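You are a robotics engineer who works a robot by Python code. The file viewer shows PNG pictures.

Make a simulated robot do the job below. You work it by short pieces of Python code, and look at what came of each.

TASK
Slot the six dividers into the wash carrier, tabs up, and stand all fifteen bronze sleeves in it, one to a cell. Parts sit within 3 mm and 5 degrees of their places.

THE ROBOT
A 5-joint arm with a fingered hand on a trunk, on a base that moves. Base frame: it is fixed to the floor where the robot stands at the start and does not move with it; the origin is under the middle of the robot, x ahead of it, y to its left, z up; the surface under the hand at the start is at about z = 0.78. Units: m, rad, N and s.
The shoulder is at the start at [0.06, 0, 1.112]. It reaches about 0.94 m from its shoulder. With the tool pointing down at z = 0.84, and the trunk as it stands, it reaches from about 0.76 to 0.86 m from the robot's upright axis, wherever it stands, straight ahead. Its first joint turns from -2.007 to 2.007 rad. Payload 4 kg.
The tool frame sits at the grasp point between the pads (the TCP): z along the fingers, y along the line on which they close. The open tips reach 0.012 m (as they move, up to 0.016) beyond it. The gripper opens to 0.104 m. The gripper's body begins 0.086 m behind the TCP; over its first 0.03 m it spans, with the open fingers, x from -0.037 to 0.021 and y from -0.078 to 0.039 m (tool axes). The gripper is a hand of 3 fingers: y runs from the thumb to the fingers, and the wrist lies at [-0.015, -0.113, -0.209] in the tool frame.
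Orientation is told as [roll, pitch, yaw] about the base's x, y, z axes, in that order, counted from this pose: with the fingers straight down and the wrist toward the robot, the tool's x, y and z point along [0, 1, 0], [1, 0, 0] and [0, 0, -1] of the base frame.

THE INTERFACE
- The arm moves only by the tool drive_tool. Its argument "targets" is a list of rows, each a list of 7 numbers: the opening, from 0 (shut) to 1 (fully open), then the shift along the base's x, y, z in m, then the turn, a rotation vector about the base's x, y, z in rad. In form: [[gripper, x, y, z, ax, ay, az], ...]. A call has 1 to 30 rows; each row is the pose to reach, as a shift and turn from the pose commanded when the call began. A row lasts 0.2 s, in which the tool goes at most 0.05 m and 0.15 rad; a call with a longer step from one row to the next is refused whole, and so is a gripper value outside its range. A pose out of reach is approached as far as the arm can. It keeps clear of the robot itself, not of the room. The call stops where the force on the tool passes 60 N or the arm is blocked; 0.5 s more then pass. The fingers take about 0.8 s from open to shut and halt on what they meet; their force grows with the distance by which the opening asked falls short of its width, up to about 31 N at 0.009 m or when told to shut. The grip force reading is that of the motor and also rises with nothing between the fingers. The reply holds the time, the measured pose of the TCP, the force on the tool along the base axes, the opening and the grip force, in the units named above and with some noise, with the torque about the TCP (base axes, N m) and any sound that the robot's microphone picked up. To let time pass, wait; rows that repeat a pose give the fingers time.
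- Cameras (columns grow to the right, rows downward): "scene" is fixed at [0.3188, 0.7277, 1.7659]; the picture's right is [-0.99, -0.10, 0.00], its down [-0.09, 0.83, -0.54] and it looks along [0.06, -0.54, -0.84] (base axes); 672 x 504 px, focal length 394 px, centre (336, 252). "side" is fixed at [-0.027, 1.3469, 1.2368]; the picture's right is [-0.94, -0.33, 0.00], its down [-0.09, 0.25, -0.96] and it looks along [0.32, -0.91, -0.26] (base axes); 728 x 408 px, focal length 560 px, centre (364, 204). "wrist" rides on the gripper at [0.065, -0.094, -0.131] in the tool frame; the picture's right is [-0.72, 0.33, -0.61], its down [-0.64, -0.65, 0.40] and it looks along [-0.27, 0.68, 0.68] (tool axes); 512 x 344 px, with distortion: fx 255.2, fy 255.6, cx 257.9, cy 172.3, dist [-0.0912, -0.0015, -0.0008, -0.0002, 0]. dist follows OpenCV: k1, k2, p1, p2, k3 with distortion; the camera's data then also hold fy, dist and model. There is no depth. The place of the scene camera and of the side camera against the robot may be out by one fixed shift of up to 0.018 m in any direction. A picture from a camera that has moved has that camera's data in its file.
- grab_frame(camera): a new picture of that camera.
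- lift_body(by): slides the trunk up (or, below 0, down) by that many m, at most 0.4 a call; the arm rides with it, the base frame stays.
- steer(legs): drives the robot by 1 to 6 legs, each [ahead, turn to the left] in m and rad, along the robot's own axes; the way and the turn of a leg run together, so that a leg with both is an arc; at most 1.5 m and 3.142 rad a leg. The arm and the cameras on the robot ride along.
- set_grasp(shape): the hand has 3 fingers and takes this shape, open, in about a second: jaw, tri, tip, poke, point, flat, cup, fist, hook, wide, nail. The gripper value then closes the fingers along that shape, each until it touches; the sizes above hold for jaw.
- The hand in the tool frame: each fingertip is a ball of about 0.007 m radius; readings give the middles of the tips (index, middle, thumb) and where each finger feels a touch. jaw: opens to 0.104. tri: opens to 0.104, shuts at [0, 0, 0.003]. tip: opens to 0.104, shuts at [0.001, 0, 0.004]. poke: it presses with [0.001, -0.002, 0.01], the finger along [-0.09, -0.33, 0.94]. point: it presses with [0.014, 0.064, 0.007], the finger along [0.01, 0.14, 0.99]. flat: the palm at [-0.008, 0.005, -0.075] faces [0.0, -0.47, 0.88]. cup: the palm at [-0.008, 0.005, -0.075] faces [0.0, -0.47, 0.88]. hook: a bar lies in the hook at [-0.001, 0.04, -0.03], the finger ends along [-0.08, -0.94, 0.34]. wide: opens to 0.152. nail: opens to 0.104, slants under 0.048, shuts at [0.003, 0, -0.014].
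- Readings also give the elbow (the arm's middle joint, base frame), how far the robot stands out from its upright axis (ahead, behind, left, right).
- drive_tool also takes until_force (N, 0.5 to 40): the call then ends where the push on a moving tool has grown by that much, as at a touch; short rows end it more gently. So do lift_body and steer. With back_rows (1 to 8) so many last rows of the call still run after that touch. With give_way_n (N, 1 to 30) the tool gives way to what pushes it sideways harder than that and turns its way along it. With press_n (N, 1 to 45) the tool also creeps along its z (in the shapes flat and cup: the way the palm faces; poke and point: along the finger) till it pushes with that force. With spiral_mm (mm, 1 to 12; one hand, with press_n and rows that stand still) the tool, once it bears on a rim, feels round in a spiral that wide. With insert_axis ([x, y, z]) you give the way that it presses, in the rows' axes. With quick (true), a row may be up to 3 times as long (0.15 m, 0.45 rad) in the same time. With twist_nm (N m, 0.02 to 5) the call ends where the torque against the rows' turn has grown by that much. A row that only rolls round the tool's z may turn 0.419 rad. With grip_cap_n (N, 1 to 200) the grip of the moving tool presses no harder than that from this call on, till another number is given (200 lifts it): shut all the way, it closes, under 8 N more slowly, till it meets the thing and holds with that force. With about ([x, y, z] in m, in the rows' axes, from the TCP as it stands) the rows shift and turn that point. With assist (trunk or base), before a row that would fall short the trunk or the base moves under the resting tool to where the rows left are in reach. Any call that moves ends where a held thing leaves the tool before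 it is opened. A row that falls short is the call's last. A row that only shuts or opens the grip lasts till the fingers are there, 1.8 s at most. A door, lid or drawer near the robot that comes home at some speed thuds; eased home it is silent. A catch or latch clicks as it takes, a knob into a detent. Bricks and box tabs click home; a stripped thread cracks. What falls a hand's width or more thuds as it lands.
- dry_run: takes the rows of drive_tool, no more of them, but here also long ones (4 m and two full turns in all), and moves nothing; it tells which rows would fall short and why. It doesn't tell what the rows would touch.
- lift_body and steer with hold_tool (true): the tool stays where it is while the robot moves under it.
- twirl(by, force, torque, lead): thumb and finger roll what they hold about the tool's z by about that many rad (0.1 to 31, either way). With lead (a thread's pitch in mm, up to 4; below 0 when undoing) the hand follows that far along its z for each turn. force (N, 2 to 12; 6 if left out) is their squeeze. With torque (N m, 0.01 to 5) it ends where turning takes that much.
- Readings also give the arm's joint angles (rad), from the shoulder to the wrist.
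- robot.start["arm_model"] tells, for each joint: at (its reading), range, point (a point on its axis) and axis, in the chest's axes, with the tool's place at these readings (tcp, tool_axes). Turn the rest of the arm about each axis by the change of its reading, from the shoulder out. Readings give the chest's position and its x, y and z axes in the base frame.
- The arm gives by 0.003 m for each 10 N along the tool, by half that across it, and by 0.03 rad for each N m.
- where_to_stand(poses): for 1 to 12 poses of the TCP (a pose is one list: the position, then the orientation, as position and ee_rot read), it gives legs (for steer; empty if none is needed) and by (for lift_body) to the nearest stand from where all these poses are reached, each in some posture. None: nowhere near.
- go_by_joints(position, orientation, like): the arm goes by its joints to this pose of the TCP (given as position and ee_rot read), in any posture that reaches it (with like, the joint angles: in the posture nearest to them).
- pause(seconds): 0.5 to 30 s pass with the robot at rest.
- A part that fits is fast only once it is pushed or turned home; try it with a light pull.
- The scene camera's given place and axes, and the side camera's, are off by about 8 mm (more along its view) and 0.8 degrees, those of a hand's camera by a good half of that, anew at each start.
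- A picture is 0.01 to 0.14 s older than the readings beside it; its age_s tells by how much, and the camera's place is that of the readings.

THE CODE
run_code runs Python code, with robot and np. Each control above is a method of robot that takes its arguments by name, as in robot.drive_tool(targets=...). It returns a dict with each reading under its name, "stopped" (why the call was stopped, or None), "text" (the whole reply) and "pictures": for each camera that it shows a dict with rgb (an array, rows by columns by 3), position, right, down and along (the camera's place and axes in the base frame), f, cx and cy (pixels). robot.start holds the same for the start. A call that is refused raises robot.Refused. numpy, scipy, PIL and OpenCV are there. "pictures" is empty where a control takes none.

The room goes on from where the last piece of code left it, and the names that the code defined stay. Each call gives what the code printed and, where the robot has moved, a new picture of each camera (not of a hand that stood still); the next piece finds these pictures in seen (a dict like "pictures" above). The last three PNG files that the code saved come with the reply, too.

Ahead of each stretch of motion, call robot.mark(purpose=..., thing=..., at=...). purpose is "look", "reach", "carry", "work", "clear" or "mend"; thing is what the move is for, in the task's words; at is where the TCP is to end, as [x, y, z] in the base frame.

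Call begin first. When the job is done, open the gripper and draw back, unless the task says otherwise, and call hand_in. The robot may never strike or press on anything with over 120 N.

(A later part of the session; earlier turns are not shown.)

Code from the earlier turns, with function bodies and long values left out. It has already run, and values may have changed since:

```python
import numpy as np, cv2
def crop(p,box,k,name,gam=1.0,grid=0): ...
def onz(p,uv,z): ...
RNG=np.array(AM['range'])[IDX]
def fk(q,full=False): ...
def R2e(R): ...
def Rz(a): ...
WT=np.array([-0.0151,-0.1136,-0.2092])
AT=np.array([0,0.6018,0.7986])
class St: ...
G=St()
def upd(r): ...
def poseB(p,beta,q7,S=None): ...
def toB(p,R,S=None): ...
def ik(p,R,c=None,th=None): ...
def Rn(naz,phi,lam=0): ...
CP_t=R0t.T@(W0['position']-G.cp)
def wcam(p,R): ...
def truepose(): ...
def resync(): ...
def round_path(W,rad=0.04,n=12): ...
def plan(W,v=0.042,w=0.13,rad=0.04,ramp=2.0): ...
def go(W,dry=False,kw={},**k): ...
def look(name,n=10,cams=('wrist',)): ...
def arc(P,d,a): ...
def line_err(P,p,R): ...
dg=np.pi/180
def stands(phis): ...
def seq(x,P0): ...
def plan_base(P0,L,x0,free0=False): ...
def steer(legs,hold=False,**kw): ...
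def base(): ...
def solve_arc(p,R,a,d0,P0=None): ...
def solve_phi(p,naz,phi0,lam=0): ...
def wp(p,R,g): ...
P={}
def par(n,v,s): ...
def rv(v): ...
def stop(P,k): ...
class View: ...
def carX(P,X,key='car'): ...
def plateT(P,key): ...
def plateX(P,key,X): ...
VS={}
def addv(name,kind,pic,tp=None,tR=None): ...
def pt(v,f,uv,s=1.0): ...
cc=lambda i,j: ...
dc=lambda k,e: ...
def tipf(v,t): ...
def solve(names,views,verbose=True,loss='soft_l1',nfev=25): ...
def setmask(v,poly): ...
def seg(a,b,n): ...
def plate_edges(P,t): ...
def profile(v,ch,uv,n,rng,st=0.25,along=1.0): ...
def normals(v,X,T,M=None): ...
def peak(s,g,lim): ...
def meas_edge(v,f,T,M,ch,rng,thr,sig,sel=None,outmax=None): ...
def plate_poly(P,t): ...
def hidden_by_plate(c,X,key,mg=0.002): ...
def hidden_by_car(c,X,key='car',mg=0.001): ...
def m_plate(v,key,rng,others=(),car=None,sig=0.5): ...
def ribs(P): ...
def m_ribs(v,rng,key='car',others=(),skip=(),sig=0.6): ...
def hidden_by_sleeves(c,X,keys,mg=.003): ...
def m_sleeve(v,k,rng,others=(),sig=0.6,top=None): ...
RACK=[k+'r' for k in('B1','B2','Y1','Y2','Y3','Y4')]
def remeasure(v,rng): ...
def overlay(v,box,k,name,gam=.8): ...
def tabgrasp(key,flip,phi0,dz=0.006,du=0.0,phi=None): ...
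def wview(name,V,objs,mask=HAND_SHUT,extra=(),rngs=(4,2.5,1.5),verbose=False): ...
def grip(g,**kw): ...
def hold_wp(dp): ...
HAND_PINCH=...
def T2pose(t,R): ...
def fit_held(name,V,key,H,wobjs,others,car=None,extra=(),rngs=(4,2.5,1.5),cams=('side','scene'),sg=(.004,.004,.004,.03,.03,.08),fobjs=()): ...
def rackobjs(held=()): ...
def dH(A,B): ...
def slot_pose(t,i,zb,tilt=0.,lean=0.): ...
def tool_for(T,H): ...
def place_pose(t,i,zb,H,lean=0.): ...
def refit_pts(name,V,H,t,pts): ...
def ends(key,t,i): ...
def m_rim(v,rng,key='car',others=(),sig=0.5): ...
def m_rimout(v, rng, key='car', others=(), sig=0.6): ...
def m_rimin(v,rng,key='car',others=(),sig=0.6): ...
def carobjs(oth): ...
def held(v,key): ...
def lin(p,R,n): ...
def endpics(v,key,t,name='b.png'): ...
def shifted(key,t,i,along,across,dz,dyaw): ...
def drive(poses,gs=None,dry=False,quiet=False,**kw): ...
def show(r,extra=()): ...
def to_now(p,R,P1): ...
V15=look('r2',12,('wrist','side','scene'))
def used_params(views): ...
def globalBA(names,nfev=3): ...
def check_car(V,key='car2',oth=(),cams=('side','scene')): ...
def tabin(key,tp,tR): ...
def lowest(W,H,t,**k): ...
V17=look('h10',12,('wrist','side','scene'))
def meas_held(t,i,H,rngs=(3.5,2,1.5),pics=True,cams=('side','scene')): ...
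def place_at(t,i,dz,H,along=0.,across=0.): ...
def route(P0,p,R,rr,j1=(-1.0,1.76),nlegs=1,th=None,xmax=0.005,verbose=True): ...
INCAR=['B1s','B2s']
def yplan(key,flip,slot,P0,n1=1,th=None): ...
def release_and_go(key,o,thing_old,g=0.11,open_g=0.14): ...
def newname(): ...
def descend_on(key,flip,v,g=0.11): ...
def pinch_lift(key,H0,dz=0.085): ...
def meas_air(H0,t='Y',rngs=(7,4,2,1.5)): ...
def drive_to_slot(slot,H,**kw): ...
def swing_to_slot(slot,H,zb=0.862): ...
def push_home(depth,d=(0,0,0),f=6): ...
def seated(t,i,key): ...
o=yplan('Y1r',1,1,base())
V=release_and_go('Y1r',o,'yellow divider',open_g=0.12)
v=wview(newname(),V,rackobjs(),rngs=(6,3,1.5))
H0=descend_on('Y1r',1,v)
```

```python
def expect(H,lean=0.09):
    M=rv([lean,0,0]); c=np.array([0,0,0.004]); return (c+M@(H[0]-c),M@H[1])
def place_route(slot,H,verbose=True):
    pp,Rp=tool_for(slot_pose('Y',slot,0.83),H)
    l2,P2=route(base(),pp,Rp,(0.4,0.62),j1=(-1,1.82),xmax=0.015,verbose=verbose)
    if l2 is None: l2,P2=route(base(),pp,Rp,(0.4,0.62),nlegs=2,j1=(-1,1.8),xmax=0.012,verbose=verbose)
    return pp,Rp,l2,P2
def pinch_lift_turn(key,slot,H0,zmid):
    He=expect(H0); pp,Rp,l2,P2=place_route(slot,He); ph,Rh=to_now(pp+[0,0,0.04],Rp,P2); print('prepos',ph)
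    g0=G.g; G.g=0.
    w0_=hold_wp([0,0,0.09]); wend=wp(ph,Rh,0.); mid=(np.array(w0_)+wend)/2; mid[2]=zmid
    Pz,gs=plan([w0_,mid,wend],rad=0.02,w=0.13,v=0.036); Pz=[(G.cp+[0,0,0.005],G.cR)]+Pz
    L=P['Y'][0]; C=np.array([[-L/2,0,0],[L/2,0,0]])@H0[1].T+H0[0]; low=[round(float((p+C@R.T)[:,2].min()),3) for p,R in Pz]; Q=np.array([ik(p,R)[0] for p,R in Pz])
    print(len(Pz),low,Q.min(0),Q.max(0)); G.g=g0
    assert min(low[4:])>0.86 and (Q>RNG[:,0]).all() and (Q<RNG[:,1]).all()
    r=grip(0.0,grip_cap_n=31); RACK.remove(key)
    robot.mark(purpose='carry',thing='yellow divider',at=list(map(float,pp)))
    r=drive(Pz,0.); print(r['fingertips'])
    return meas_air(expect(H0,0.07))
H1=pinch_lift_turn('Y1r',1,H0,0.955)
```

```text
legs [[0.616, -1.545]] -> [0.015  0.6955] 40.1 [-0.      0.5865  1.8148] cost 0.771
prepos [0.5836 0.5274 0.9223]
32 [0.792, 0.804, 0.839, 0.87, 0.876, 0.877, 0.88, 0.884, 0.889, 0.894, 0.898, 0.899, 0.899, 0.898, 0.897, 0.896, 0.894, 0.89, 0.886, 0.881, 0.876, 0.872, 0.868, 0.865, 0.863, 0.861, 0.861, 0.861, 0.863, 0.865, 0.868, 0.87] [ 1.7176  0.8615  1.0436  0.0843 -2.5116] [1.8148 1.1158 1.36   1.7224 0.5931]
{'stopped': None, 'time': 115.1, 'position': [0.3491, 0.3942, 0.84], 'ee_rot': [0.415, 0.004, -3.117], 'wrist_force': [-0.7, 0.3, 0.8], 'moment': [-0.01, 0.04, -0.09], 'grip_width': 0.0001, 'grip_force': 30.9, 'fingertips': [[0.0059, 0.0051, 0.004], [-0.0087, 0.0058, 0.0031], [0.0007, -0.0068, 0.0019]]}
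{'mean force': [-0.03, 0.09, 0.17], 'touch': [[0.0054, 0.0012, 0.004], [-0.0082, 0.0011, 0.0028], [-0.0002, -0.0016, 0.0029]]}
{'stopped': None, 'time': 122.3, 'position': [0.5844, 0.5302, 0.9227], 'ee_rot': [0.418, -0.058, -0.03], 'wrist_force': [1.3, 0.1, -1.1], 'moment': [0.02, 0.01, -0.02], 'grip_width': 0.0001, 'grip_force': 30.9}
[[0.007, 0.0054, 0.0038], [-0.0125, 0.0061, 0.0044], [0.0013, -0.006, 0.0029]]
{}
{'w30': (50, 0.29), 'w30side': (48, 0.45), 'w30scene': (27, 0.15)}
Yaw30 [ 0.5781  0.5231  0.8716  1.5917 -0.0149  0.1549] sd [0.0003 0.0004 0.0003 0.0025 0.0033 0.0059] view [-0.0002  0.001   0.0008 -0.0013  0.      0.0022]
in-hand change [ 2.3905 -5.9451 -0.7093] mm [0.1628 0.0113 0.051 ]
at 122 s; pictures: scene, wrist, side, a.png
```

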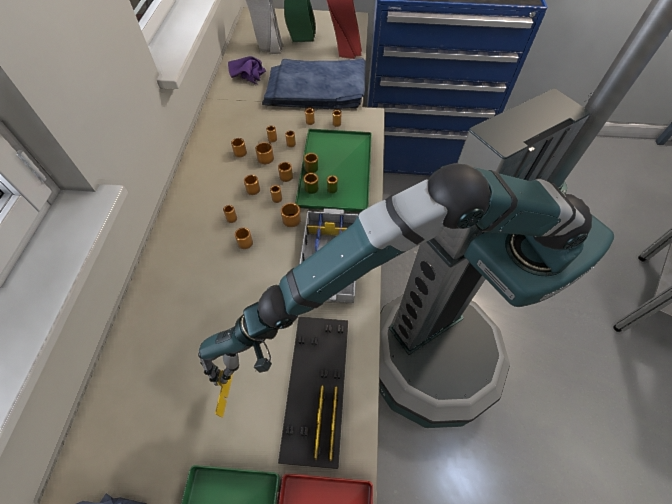

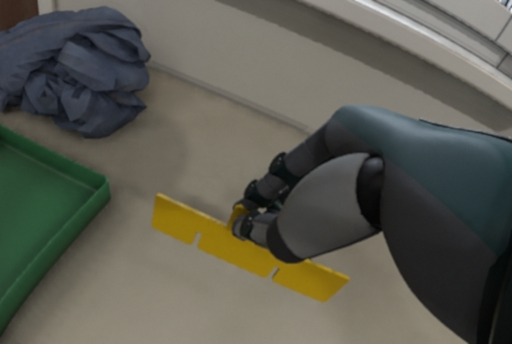

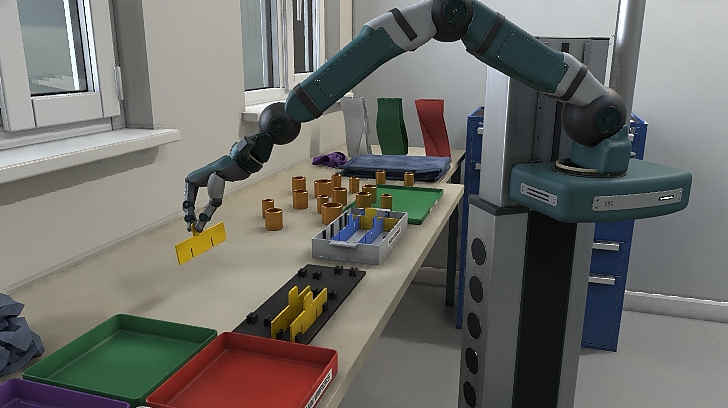

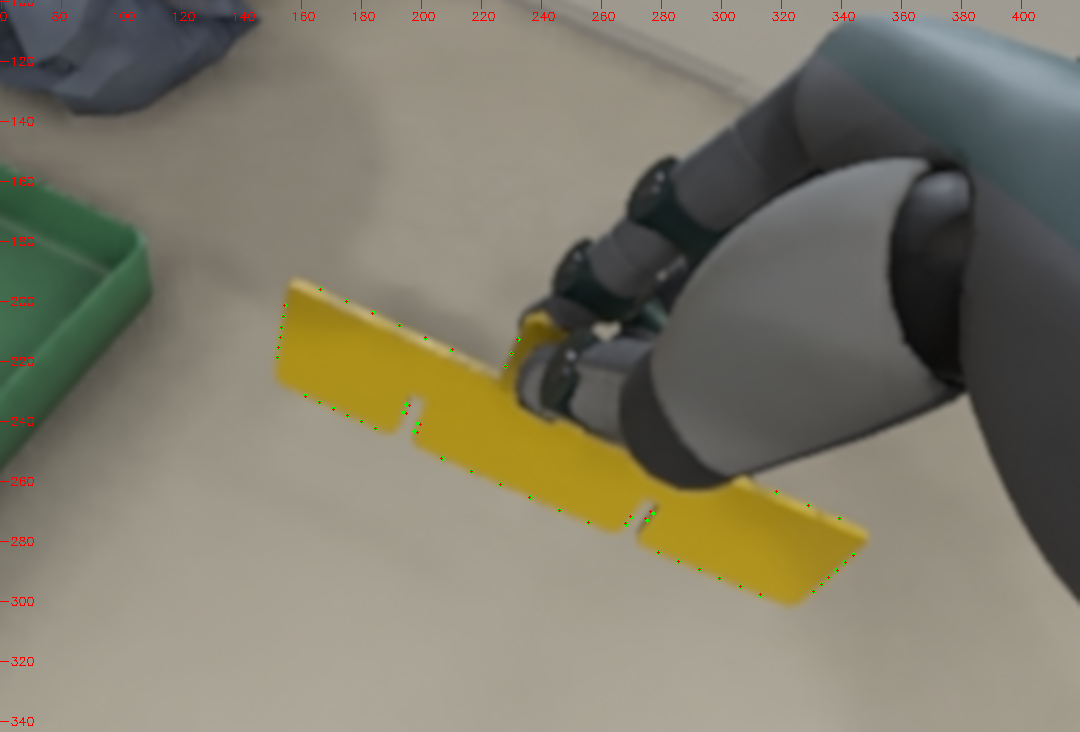

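```python
def contacts(H,t='Y'):
    L,Hh,T,tc,tw,th=P[t]; X=(np.array(G.r['touch'])-H[0])@H[1]; print('touch: from tab centre, off plane, below top (mm)',(np.c_[X[:,0]-tc,X[:,1],Hh+th-X[:,2]]*1000).round(1).tolist())
contacts(H1)
pp,Rp,l2,P2=place_route(1,H1); print(pp,R2e(Rp),ik(pp,Rp,np.r_[P2[:2],1.112],P2[2]))
crop(G.V['side'],(165,170,245,275),9,'b.png')
```

```text
touch: from tab centre, off plane, below top (mm) [[9.0, -1.8, 6.2], [-8.4, -0.9, 12.7], [4.0, 1.7, 8.1]]
no route
no route
Traceback (most recent call last):
  File "code54", line 5, in <module>
    pp,Rp,l2,P2=place_route(1,H1); print(pp,R2e(Rp),ik(pp,Rp,np.r_[P2[:2],1.112],P2[2]))
                                                                   ~~^^^^
TypeError: 'NoneType' object is not subscriptable
at 122 s; pictures: none, as the robot has not moved
```

```python
for lean in(0,-0.03,0.03):
    pp,Rp=tool_for(slot_pose('Y',1,0.83,0,lean),H1); W=pp+Rp@WT; h=(Rp@AT); az=np.arctan2(h[1],h[0]); h=h[:2]/np.linalg.norm(h[:2])
    print(lean,pp,R2e(Rp),'W',W,'az',az/dg,[ (W[:2]-r_*h).round(3).tolist() for r_ in(.55,.6,.65)])
print(base())
for uv,z in [((381,110),.78),((377,470),.78),((376,503),.78)]: print(onz(VS['sc'].d(),uv,z))
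crop(V17['wrist'],(0,0,512,344),2,'a.png'); crop(V15['wrist'],(0,0,512,344),2,'b.png')
```

```text
0 [0.4151 0.085  0.8813] [ 0.4054 -0.2104 -1.5883] W [0.3213 0.2367 1.0397] az -68.00114611038205 [[0.115, 0.747], [0.097, 0.793], [0.078, 0.839]]
-0.03 [0.415  0.0866 0.8812] [ 0.4068 -0.2404 -1.5886] W [0.3212 0.2429 1.035 ] az -68.42187106026049 [[0.119, 0.754], [0.1, 0.801], [0.082, 0.847]]
0.03 [0.4151 0.0835 0.8813] [ 0.4039 -0.1804 -1.588 ] W [0.3215 0.2304 1.0443] az -67.5455306918138 [[0.111, 0.739], [0.092, 0.785], [0.073, 0.831]]
[-0.0395  0.142   2.2452]
[[ 0.2885 -0.5573  0.78  ]]
[[0.2394 0.6528 0.78  ]]
[[0.2383 0.7134 0.78  ]]
at 122 s; pictures: a.png, b.png
```

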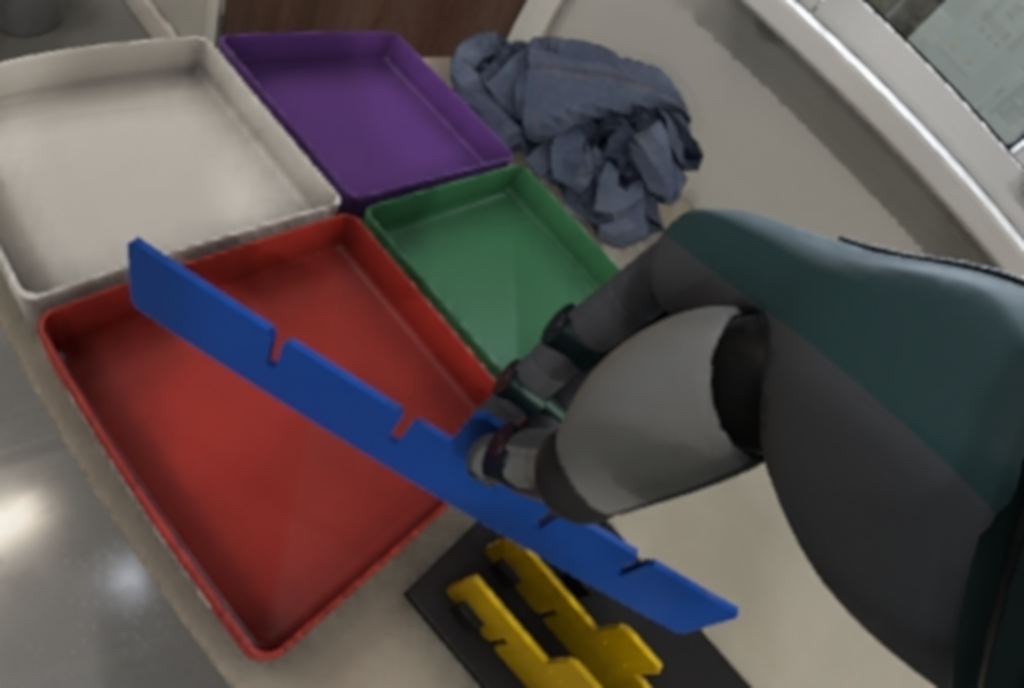

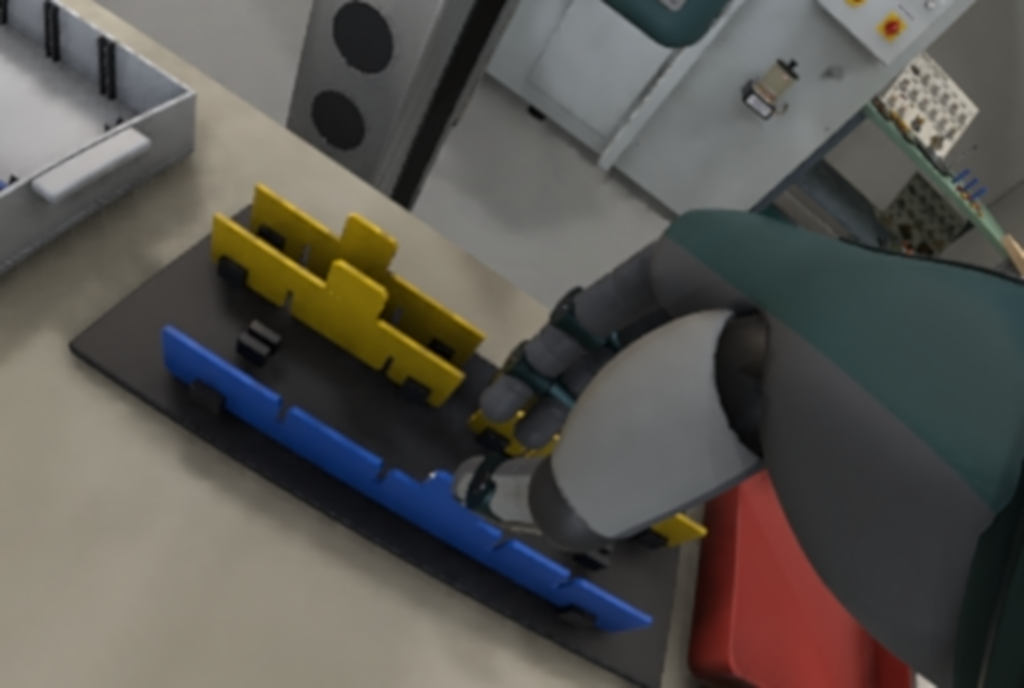

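```python
def place_route(slot,H,verbose=True):
    pp,Rp=tool_for(slot_pose('Y',slot,0.83),H)
    for n,xm in((1,0.02),(1,0.055),(2,0.02),(2,0.055)):
        l2,P2=route(base(),pp,Rp,(0.4,0.615),nlegs=n,j1=(-1,1.82),xmax=xm,verbose=verbose)
        if l2 is not None: break
    return pp,Rp,l2,P2
pp,Rp,l2,P2=place_route(1,H1); print(ik(pp,Rp,np.r_[P2[:2],1.112],P2[2]))
M=Rz(P2[2]-G.th); print('hand after drive',np.r_[P2[:2],0]+M@(G.cp-np.r_[G.c[:2],0]))
robot.mark(purpose='carry',thing='yellow divider',at=list(map(float,pp)))
r=steer(l2,until_force=15); print(r['fingertips'])
H2,E=meas_held('Y',1,H1,rngs=(6,3,1.5))
pp,Rp=tool_for(slot_pose('Y',1,0.83),H2); print(line_err(base(),pp,Rp),place_pose('Y',1,0.83,H2)[2])
```

```text
no route
legs [[0.68, -1.663]] -> [0.055  0.7389] 33.4 [-0.      0.5772  1.7692] cost 0.843
(array([ 1.7692,  0.9859,  1.3855, -0.167 ,  0.499 ]), np.float64(0.5817517460985521), np.float64(-2.035361744991104e-08))
hand after drive [0.3837 0.0819 0.9226]
{'stopped': None, 'time': 135.9, 'position': [0.3789, 0.0603, 0.9223], 'ee_rot': [0.416, -0.056, -1.7], 'wrist_force': [-0.5, -0.4, -1.2], 'moment': [0.0, 0.02, -0.01], 'grip_width': 0.0001, 'grip_force': 31.1, 'robot x, y, heading': [0.0519, 0.7186, 0.58], 'chest position': [0.0524, 0.719, 1.1123], 'joint angles': [1.812, 0.901, 0.0, 1.346, 0.0, 0.094, 0.595]}
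planned [0.055  0.7389 0.5823] got [0.0524 0.719  1.1123] 0.5785173797667083
[[0.0053, 0.0038, 0.0043], [-0.0106, 0.0046, 0.0036], [0.0, -0.0078, 0.0014]]
{'w31': (97, 0.23)}
{'w31': (130, 0.23), 'w31side': (14, 0.72), 'w31scene': (28, 0.4)}
Yh31 [ 0.3736  0.0632  0.8696 -0.04   -0.0374  0.0381] sd [0.0002 0.0003 0.0003 0.0028 0.0044 0.0062] view [-0.001   0.0004  0.0002 -0.0004  0.0008 -0.0008]
in-hand change [-0.5135  4.0286  1.2933] mm [-0.0906  0.0318 -0.0764]
ends vs guide (along, across, over rim) mm [[-34.5, -14.0, 42.1], [-35.0, -24.4, 47.6]] lean 0.038
(np.float64(-0.026664521410645403), np.float64(0.5799345296800528), np.float64(1.742462211052369)) -0.03747810361197372
at 136 s; pictures: scene, wrist, side, a.png, b.png
```

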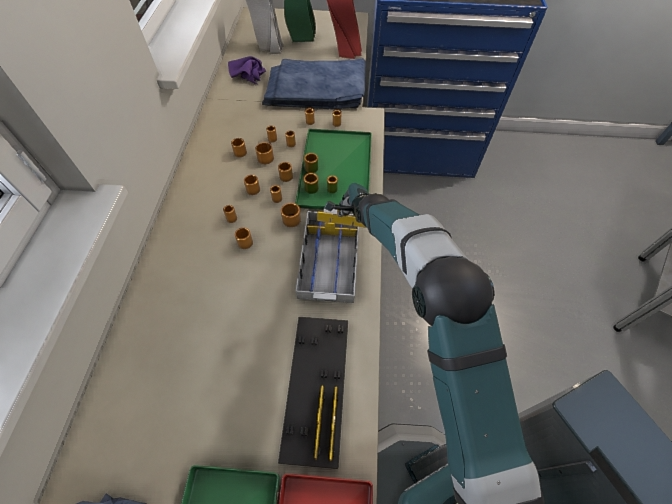

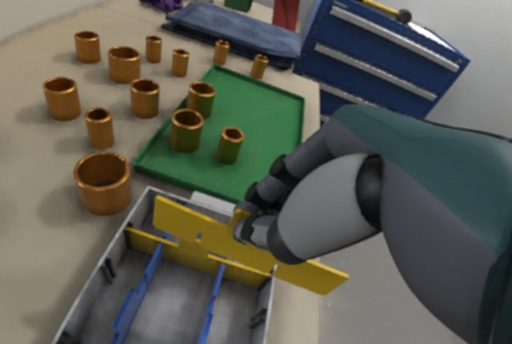

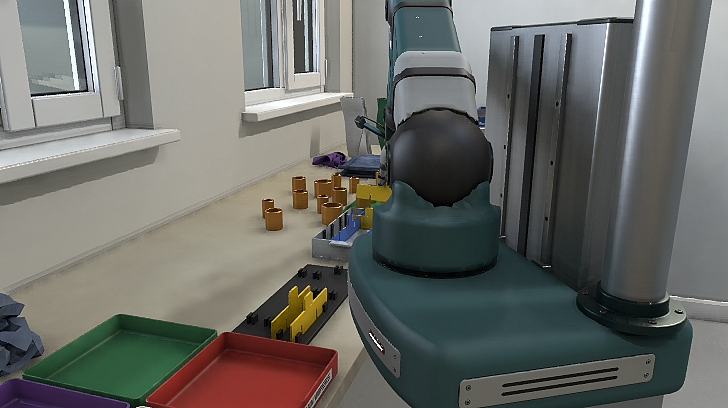

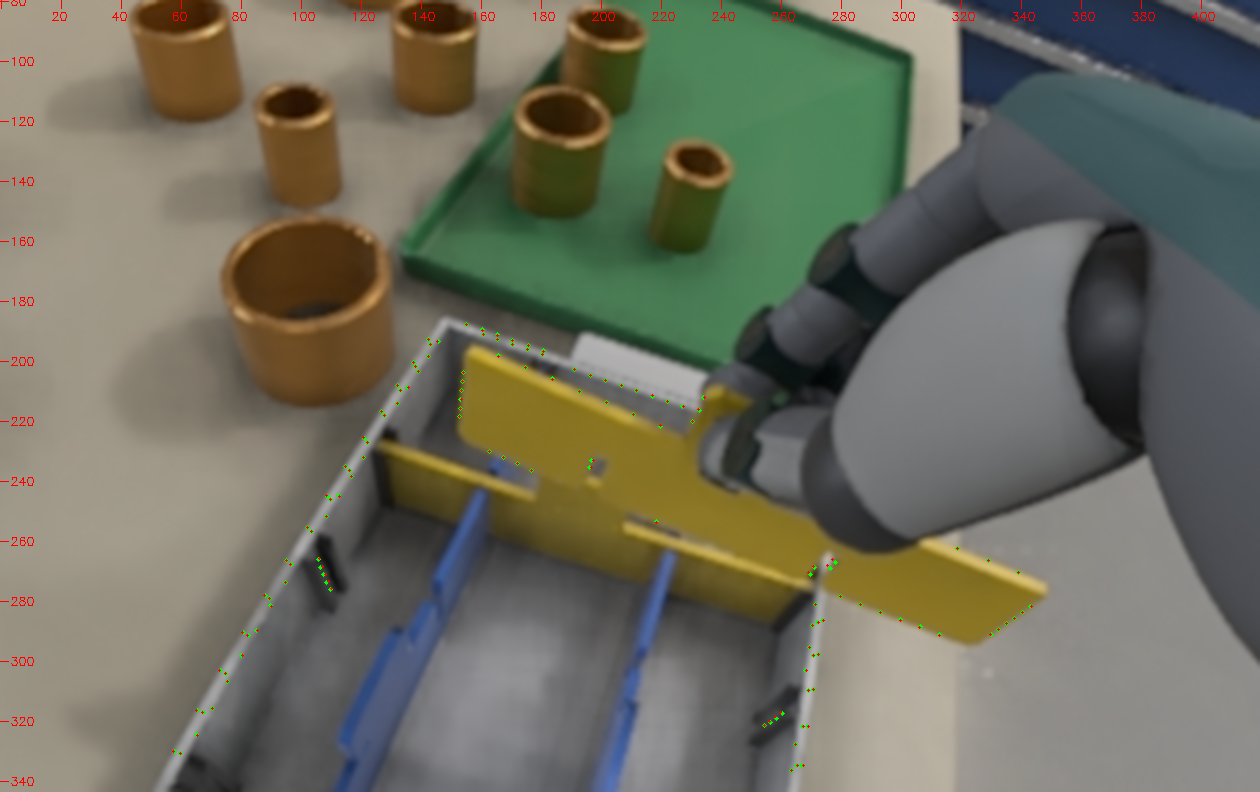

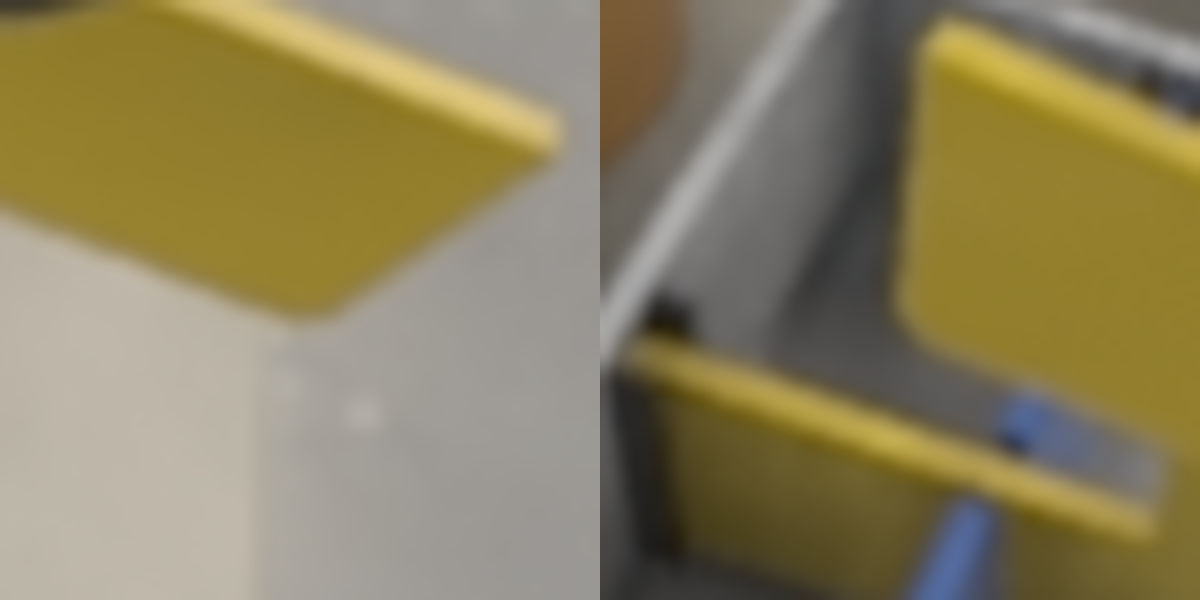

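```python
def trim(slot,H):
    pp,Rp=tool_for(slot_pose('Y',slot,0.83),H); d,P2=solve_arc(pp,Rp,0,0)
    r=steer([[d,0]],until_force=15); print(r['fingertips'])
trim(1,H2)
pp,Rp,tl=place_pose('Y',1,0.852,H2); print(tl,pp-G.cp)
r=go([wp(pp,Rp,0)],v=0.016,w=0.04)
H3,E=meas_held('Y',1,H2,rngs=(6,3,1.5))
print(place_pose('Y',1,0.83,H3)[2])
```

```text
arc 0.0273 0 -> [0.0753 0.7339] 33.1 err,r,J1 [0.     0.5852 1.7885] mid x 0.064
{'stopped': None, 'time': 137.0, 'position': [0.4038, 0.0767, 0.9224], 'ee_rot': [0.414, -0.056, -1.693], 'wrist_force': [-0.2, -0.3, -1.1], 'moment': [0.01, -0.02, -0.01], 'grip_width': 0.0001, 'grip_force': 31.7, 'robot x, y, heading': [0.0751, 0.7325, 0.578], 'chest position': [0.0758, 0.7331, 1.1126], 'joint angles': [1.812, 0.901, 0.0, 1.346, 0.0, 0.094, 0.595]}
planned [0.0753 0.7339 0.5785] got [0.0758 0.7331 1.1126] 0.5805969751969262
[[0.0053, 0.0038, 0.0043], [-0.0106, 0.0046, 0.0036], [0.0, -0.0078, 0.0014]]
0.0002465833693041723 [ 0.0115  0.0079 -0.0182]
{'stopped': None, 'time': 138.3, 'position': [0.4148, 0.0829, 0.9042], 'ee_rot': [0.378, -0.1, -1.627], 'wrist_force': [0.6, -0.4, 0.2], 'moment': [-0.01, 0.01, 0.01], 'grip_width': 0.0001, 'grip_force': 30.8}
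{'w32': (89, 0.29)}
{'w32': (129, 0.28), 'w32side': (8, 0.55), 'w32scene': (19, 0.9)}
Yh32 [0.4057 0.0827 0.8517 0.0278 0.0024 0.0078] sd [0.0002 0.0003 0.0003 0.003  0.0046 0.0056] view [-0.001  -0.0007  0.0007 -0.0001  0.0008 -0.0006]
in-hand change [-0.2345  0.0882  0.6275] mm [ 0.0083 -0.0018  0.0046]
ends vs guide (along, across, over rim) mm [[-2.1, -0.5, 27.1], [-2.1, -0.8, 26.7]] lean 0.008
-0.001072221200294649
at 138 s; pictures: scene, wrist, side, a.png, b.png
```

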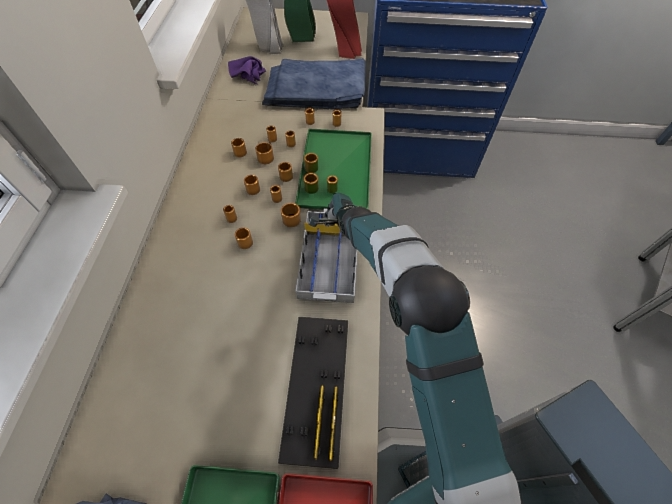

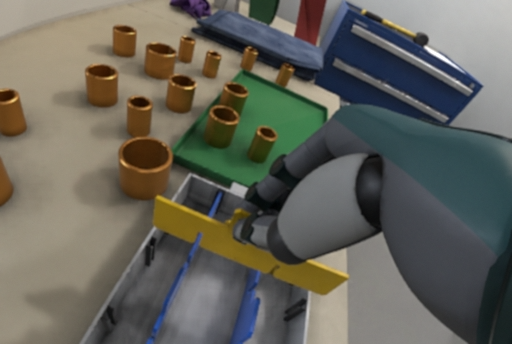

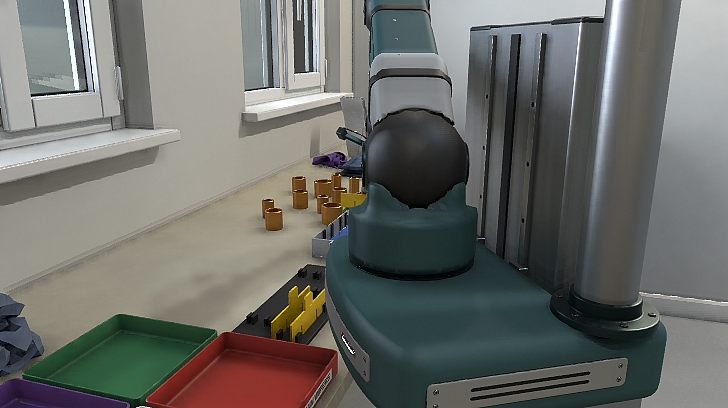

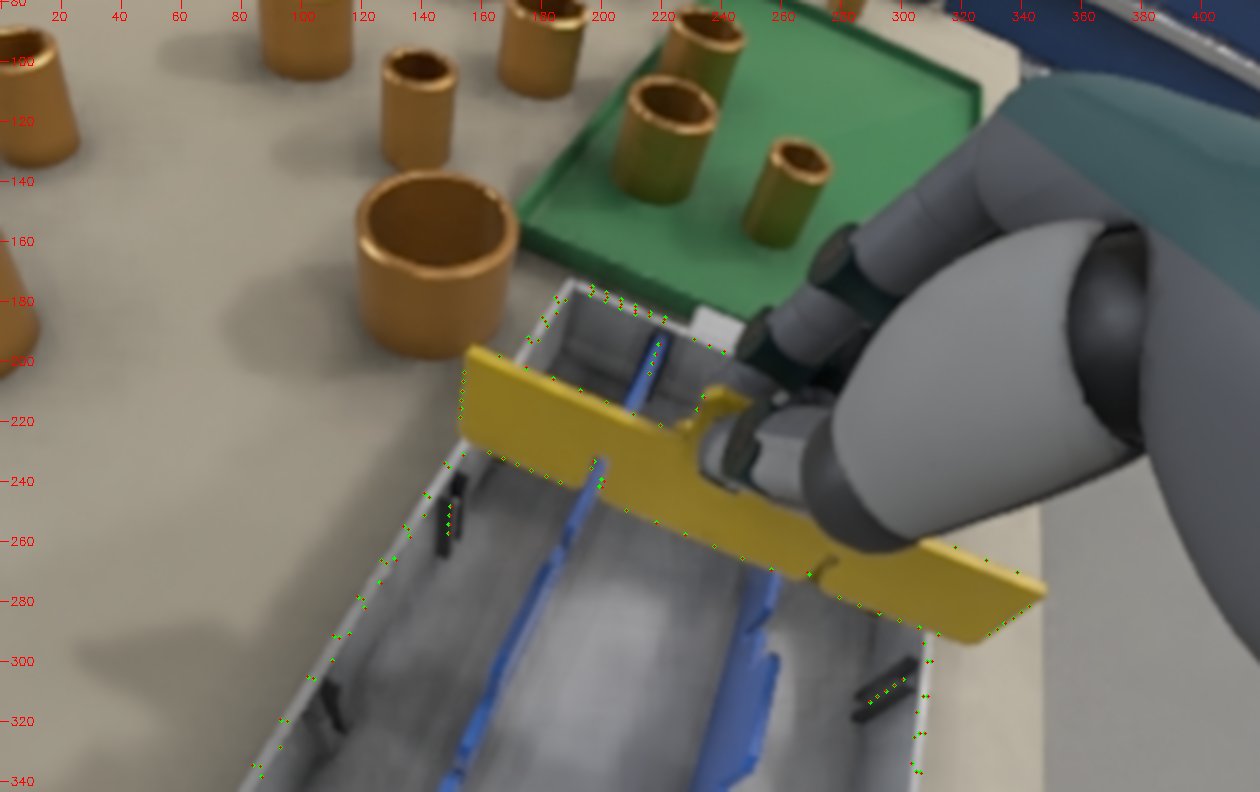

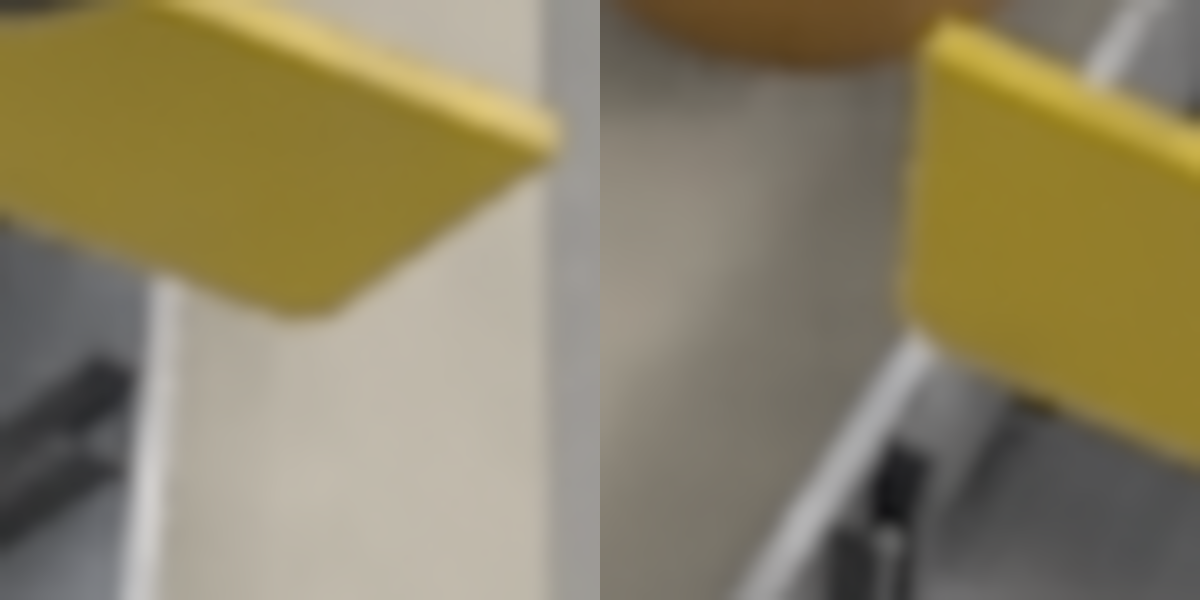

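```python
def arm_mask(u,tp,tR,hand=True):
    c=G.c; M=Rz(G.th); _,_,pts=fk(G.q,True); pts=[c+M@p for p in pts]; T=lambda x:tp+tR@np.array(x)
    caps=[(pts[0]+[0,0,-.05],pts[0],.2),(pts[0],pts[1],.09),(pts[1],pts[2],.075),(pts[2],pts[3],.06),(pts[3],T([-.01,-.04,-.12]),.045),(T([-.01,-.04,-.12]),T([-.005,.04,-.07]),.03),(T([0,-.07,-.15]),T(CP_t),.012),(T(CP_t),T(CP_t+[0,0,-.005]),.026)]
    if hand:
        f=np.array(G.r['fingertips']); caps+=[(T(f[2]),T([0,-.035+(f[2][1]+.007)*.4,-.06]),.011),(T([0,-.03,-.05]),T([0,-.03,-.09]),.018)]+[(T(f[i]),T([f[i][0]*1.4,.033+(f[i][1]-.007)*.55,-.04]),.01) for i in(0,1)]+[(T([f[i][0]*1.4,.033+(f[i][1]-.007)*.55,-.04]),T([f[i][0]*1.4,.04,-.08]),.011) for i in(0,1)]
    u.mask[:]=0; cam=u.cam(P)
    for a,b,r_ in caps:
        for X in seg(a,b,12).tolist()+[a,b]:
            X=np.array(X); dd=(X-cam[0])@cam[1][2]
            if dd>.05: uv=u.proj(P,X)[0]; cv2.circle(u.mask,(int(round(uv[0])),int(round(uv[1]))),int(r_/dd*u.pic['f']+1.5),1,-1)
def fit_held(name,V,key,H,wobjs,others,car=None,extra=(),rngs=(4,2.5,1.5),cams=('side','scene'),sg=(.004,.004,.004,.03,.03,.08),fobjs=()):
    par(key,T2pose(V['tp']+V['tR']@H[0],V['tR']@H[1]),sg)
    v=wview(name,V,wobjs,HAND_PINCH,rngs=rngs); tp,tR=v.tool(P)
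    par(key,T2pose(tp+tR@H[0],tR@H[1]),sg)
    v.objs.append(lambda v,g:m_plate(v,key,g,(),car)); vs=[v]
    for c in cams:
        u=addv(name+c,c,V[c]); arm_mask(u,tp,tR); u.objs=[lambda v,g:m_plate(v,key,min(g,2),others,car)]+list(fobjs); vs.append(u)
    for g in rngs:
        for u in vs: remeasure(u,g)
        solve(['v'+name,key]+list(extra),vs,loss='cauchy',nfev=6,verbose=g==rngs[-1])
    tp,tR=v.tool(P); t,R=plateT(P,key); print(key,P[key],'sd',G.sd[key],'view',P['v'+name])
    return (tR.T@(t-tp),tR.T@R),vs
pp,Rp=place_at('Y',1,0.006,H3)
r=drive(lin(pp,Rp,3)); print(r['fingertips'])
H4,E=meas_held('Y',1,H3)
overlay(G.vs[2],(285,195,365,260),10,'c.png')
```

```text
tilt -0.0011 move [ 0.0019  0.0011 -0.0209] [-0.0077 -0.0037  0.0021]
{'stopped': None, 'time': 139.2, 'position': [0.4168, 0.0851, 0.8831], 'ee_rot': [0.381, -0.105, -1.623], 'wrist_force': [-0.3, -0.5, -0.6], 'moment': [0.04, 0.0, -0.04], 'grip_width': 0.0001, 'grip_force': 31.4}
[[0.0053, 0.0038, 0.0043], [-0.0112, 0.0046, 0.003], [0.0, -0.0078, 0.0014]]
{'w33': (78, 0.37)}
{'w33': (122, 0.26), 'w33scene': (3, 0.37)}
Yh33 [0.4084 0.0841 0.8301 0.0194 0.0209 0.0021] sd [0.0001 0.0003 0.0004 0.0033 0.0053 0.0066] view [-0.0005  0.      0.0006  0.0012  0.0007 -0.0021]
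in-hand change [-0.8526  0.061  -0.2206] mm [-0.0057 -0.0222  0.0086]
ends vs guide (along, across, over rim) mm [[0.7, 1.4, 6.9], [0.7, -0.1, 3.8]] lean 0.002
at 139 s; pictures: scene, wrist, side, a.png, b.png, c.png
```

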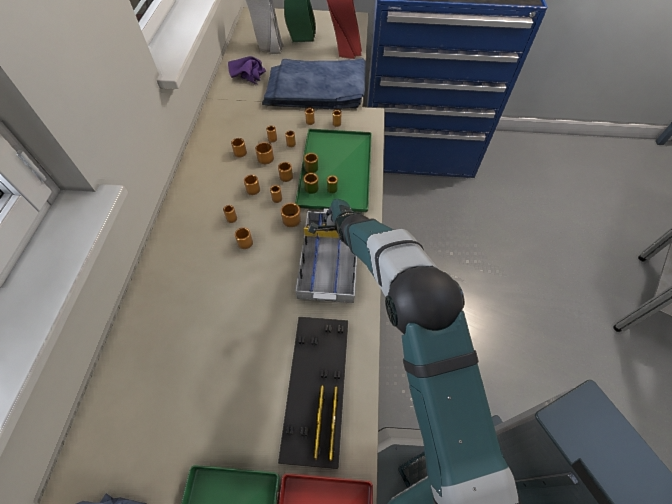

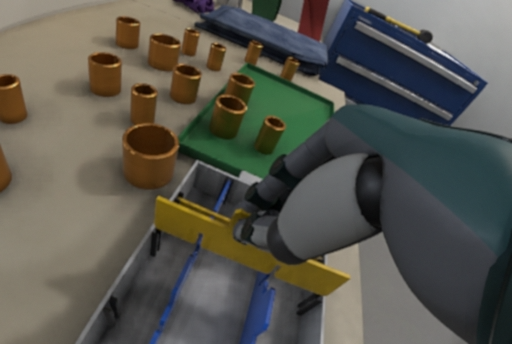

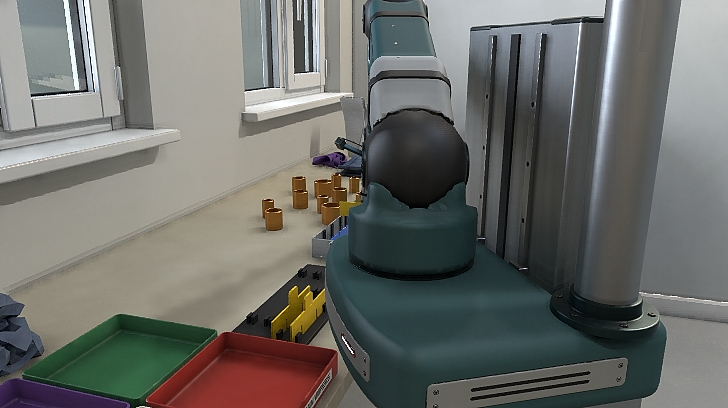

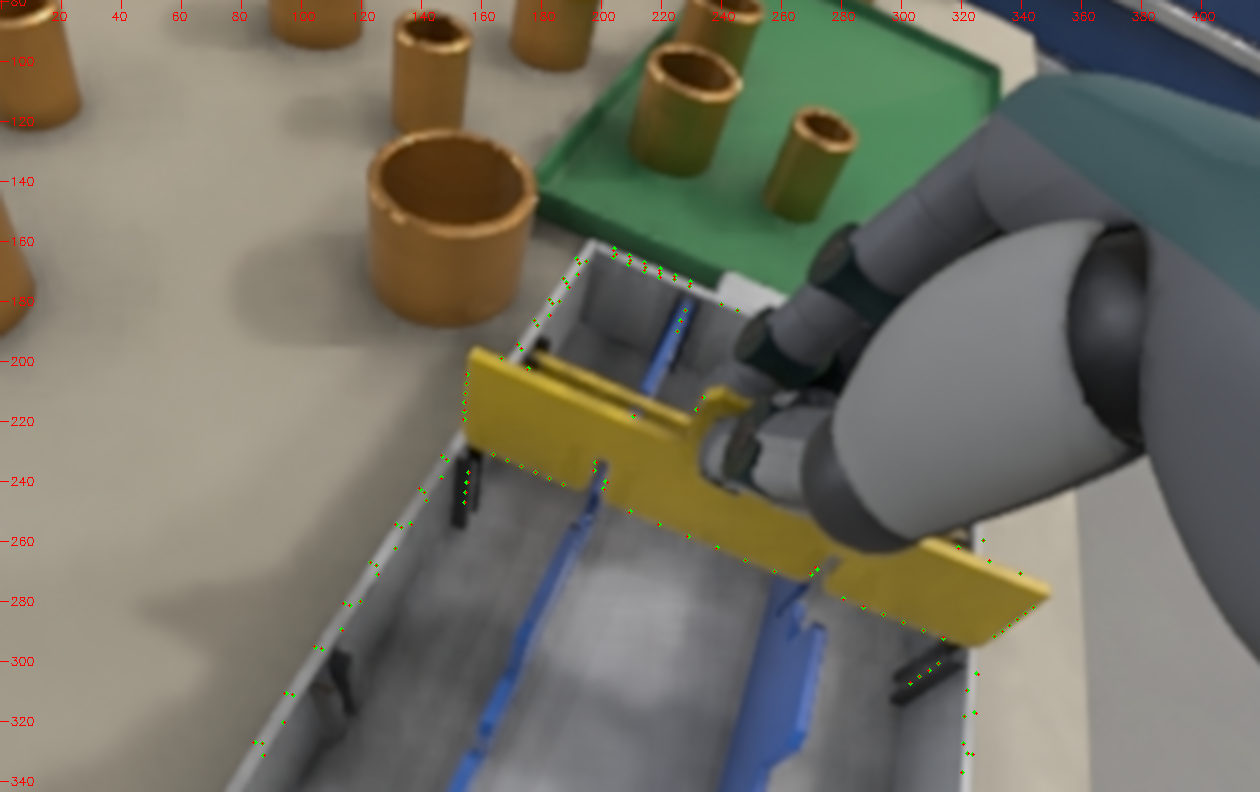

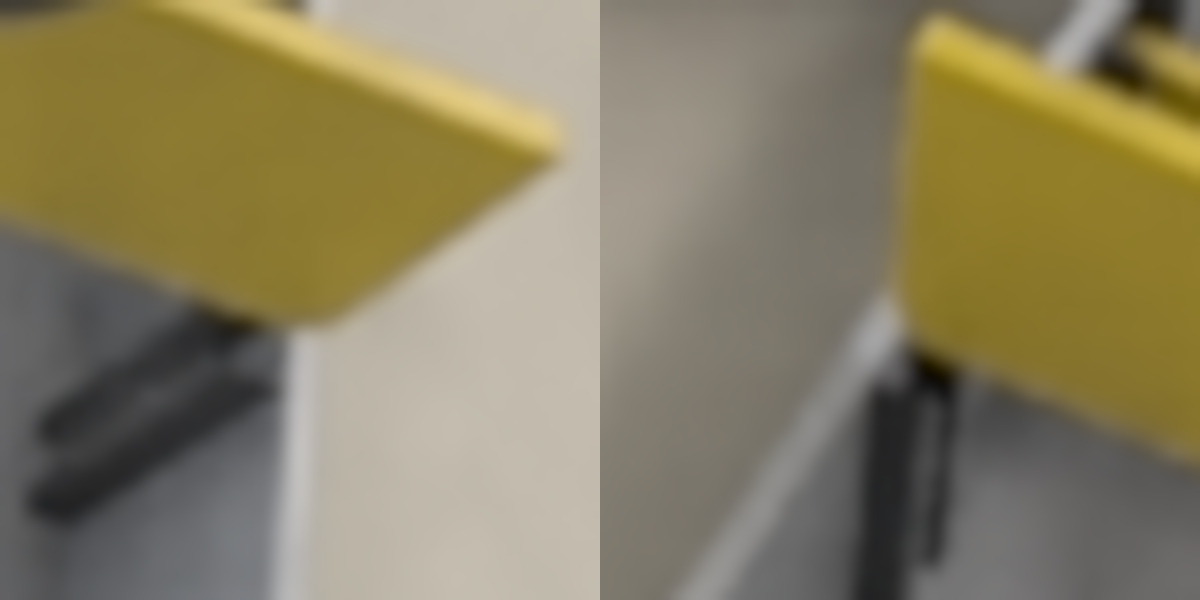

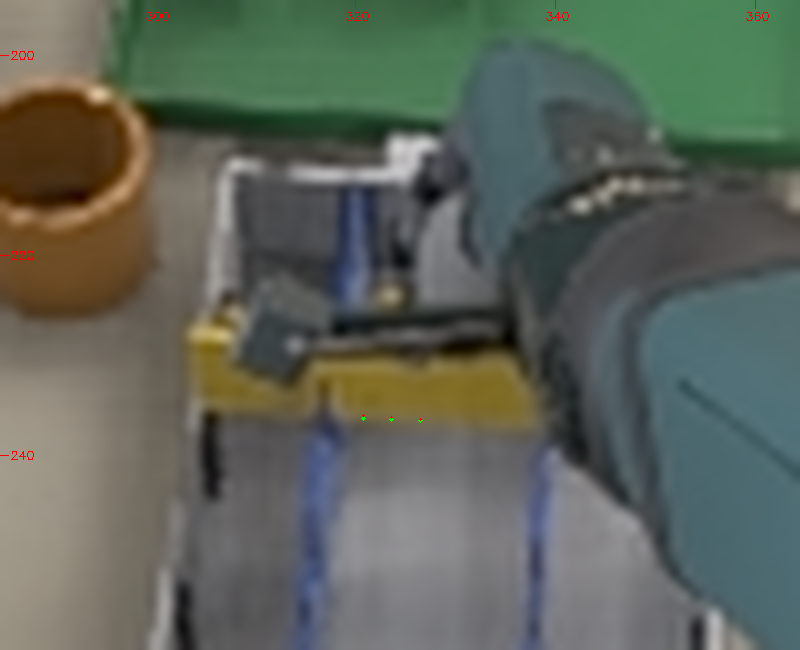

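```python
p0=G.cp.copy(); d=np.array([-0.0007,-0.0008,0])
robot.mark(purpose='work',thing='yellow divider',at=list(map(float,G.cp+[0,0,-0.046])))
r=drive([(p0+d+[0,0,-z],G.cR) for z in(.002,.005,.009,.013,.017)],until_force=3.5)
H5,E=meas_held('Y',1,H4)
```

```text
{'stopped': 'stopped in row 5: the force on the tool changed by as much as was aske', 'time': 140.9, 'position': [0.4174, 0.0835, 0.8708], 'ee_rot': [0.381, -0.105, -1.623], 'wrist_force': [2.5, 0.2, 0.4], 'moment': [0.01, -0.05, -0.05], 'grip_width': 0.0001, 'grip_force': 31.2}
{'w34': (82, 0.26)}
{'w34': (127, 0.23), 'w34scene': (3, 0.2)}
Yh34 [ 0.4073  0.0834  0.8193  0.0185  0.0419 -0.0044] sd [0.0002 0.0003 0.0004 0.0072 0.0117 0.0063] view [0.0002 0.0002 0.0006 0.0008 0.0005 0.0001]
in-hand change [-0.7357  0.4375 -0.5024] mm [-0.0061 -0.0208 -0.005 ]
ends vs guide (along, across, over rim) mm [[-0.4, 0.8, -2.3], [-0.6, -0.9, -8.6]] lean -0.004
at 141 s; pictures: scene, wrist, side, a.png, b.png
```

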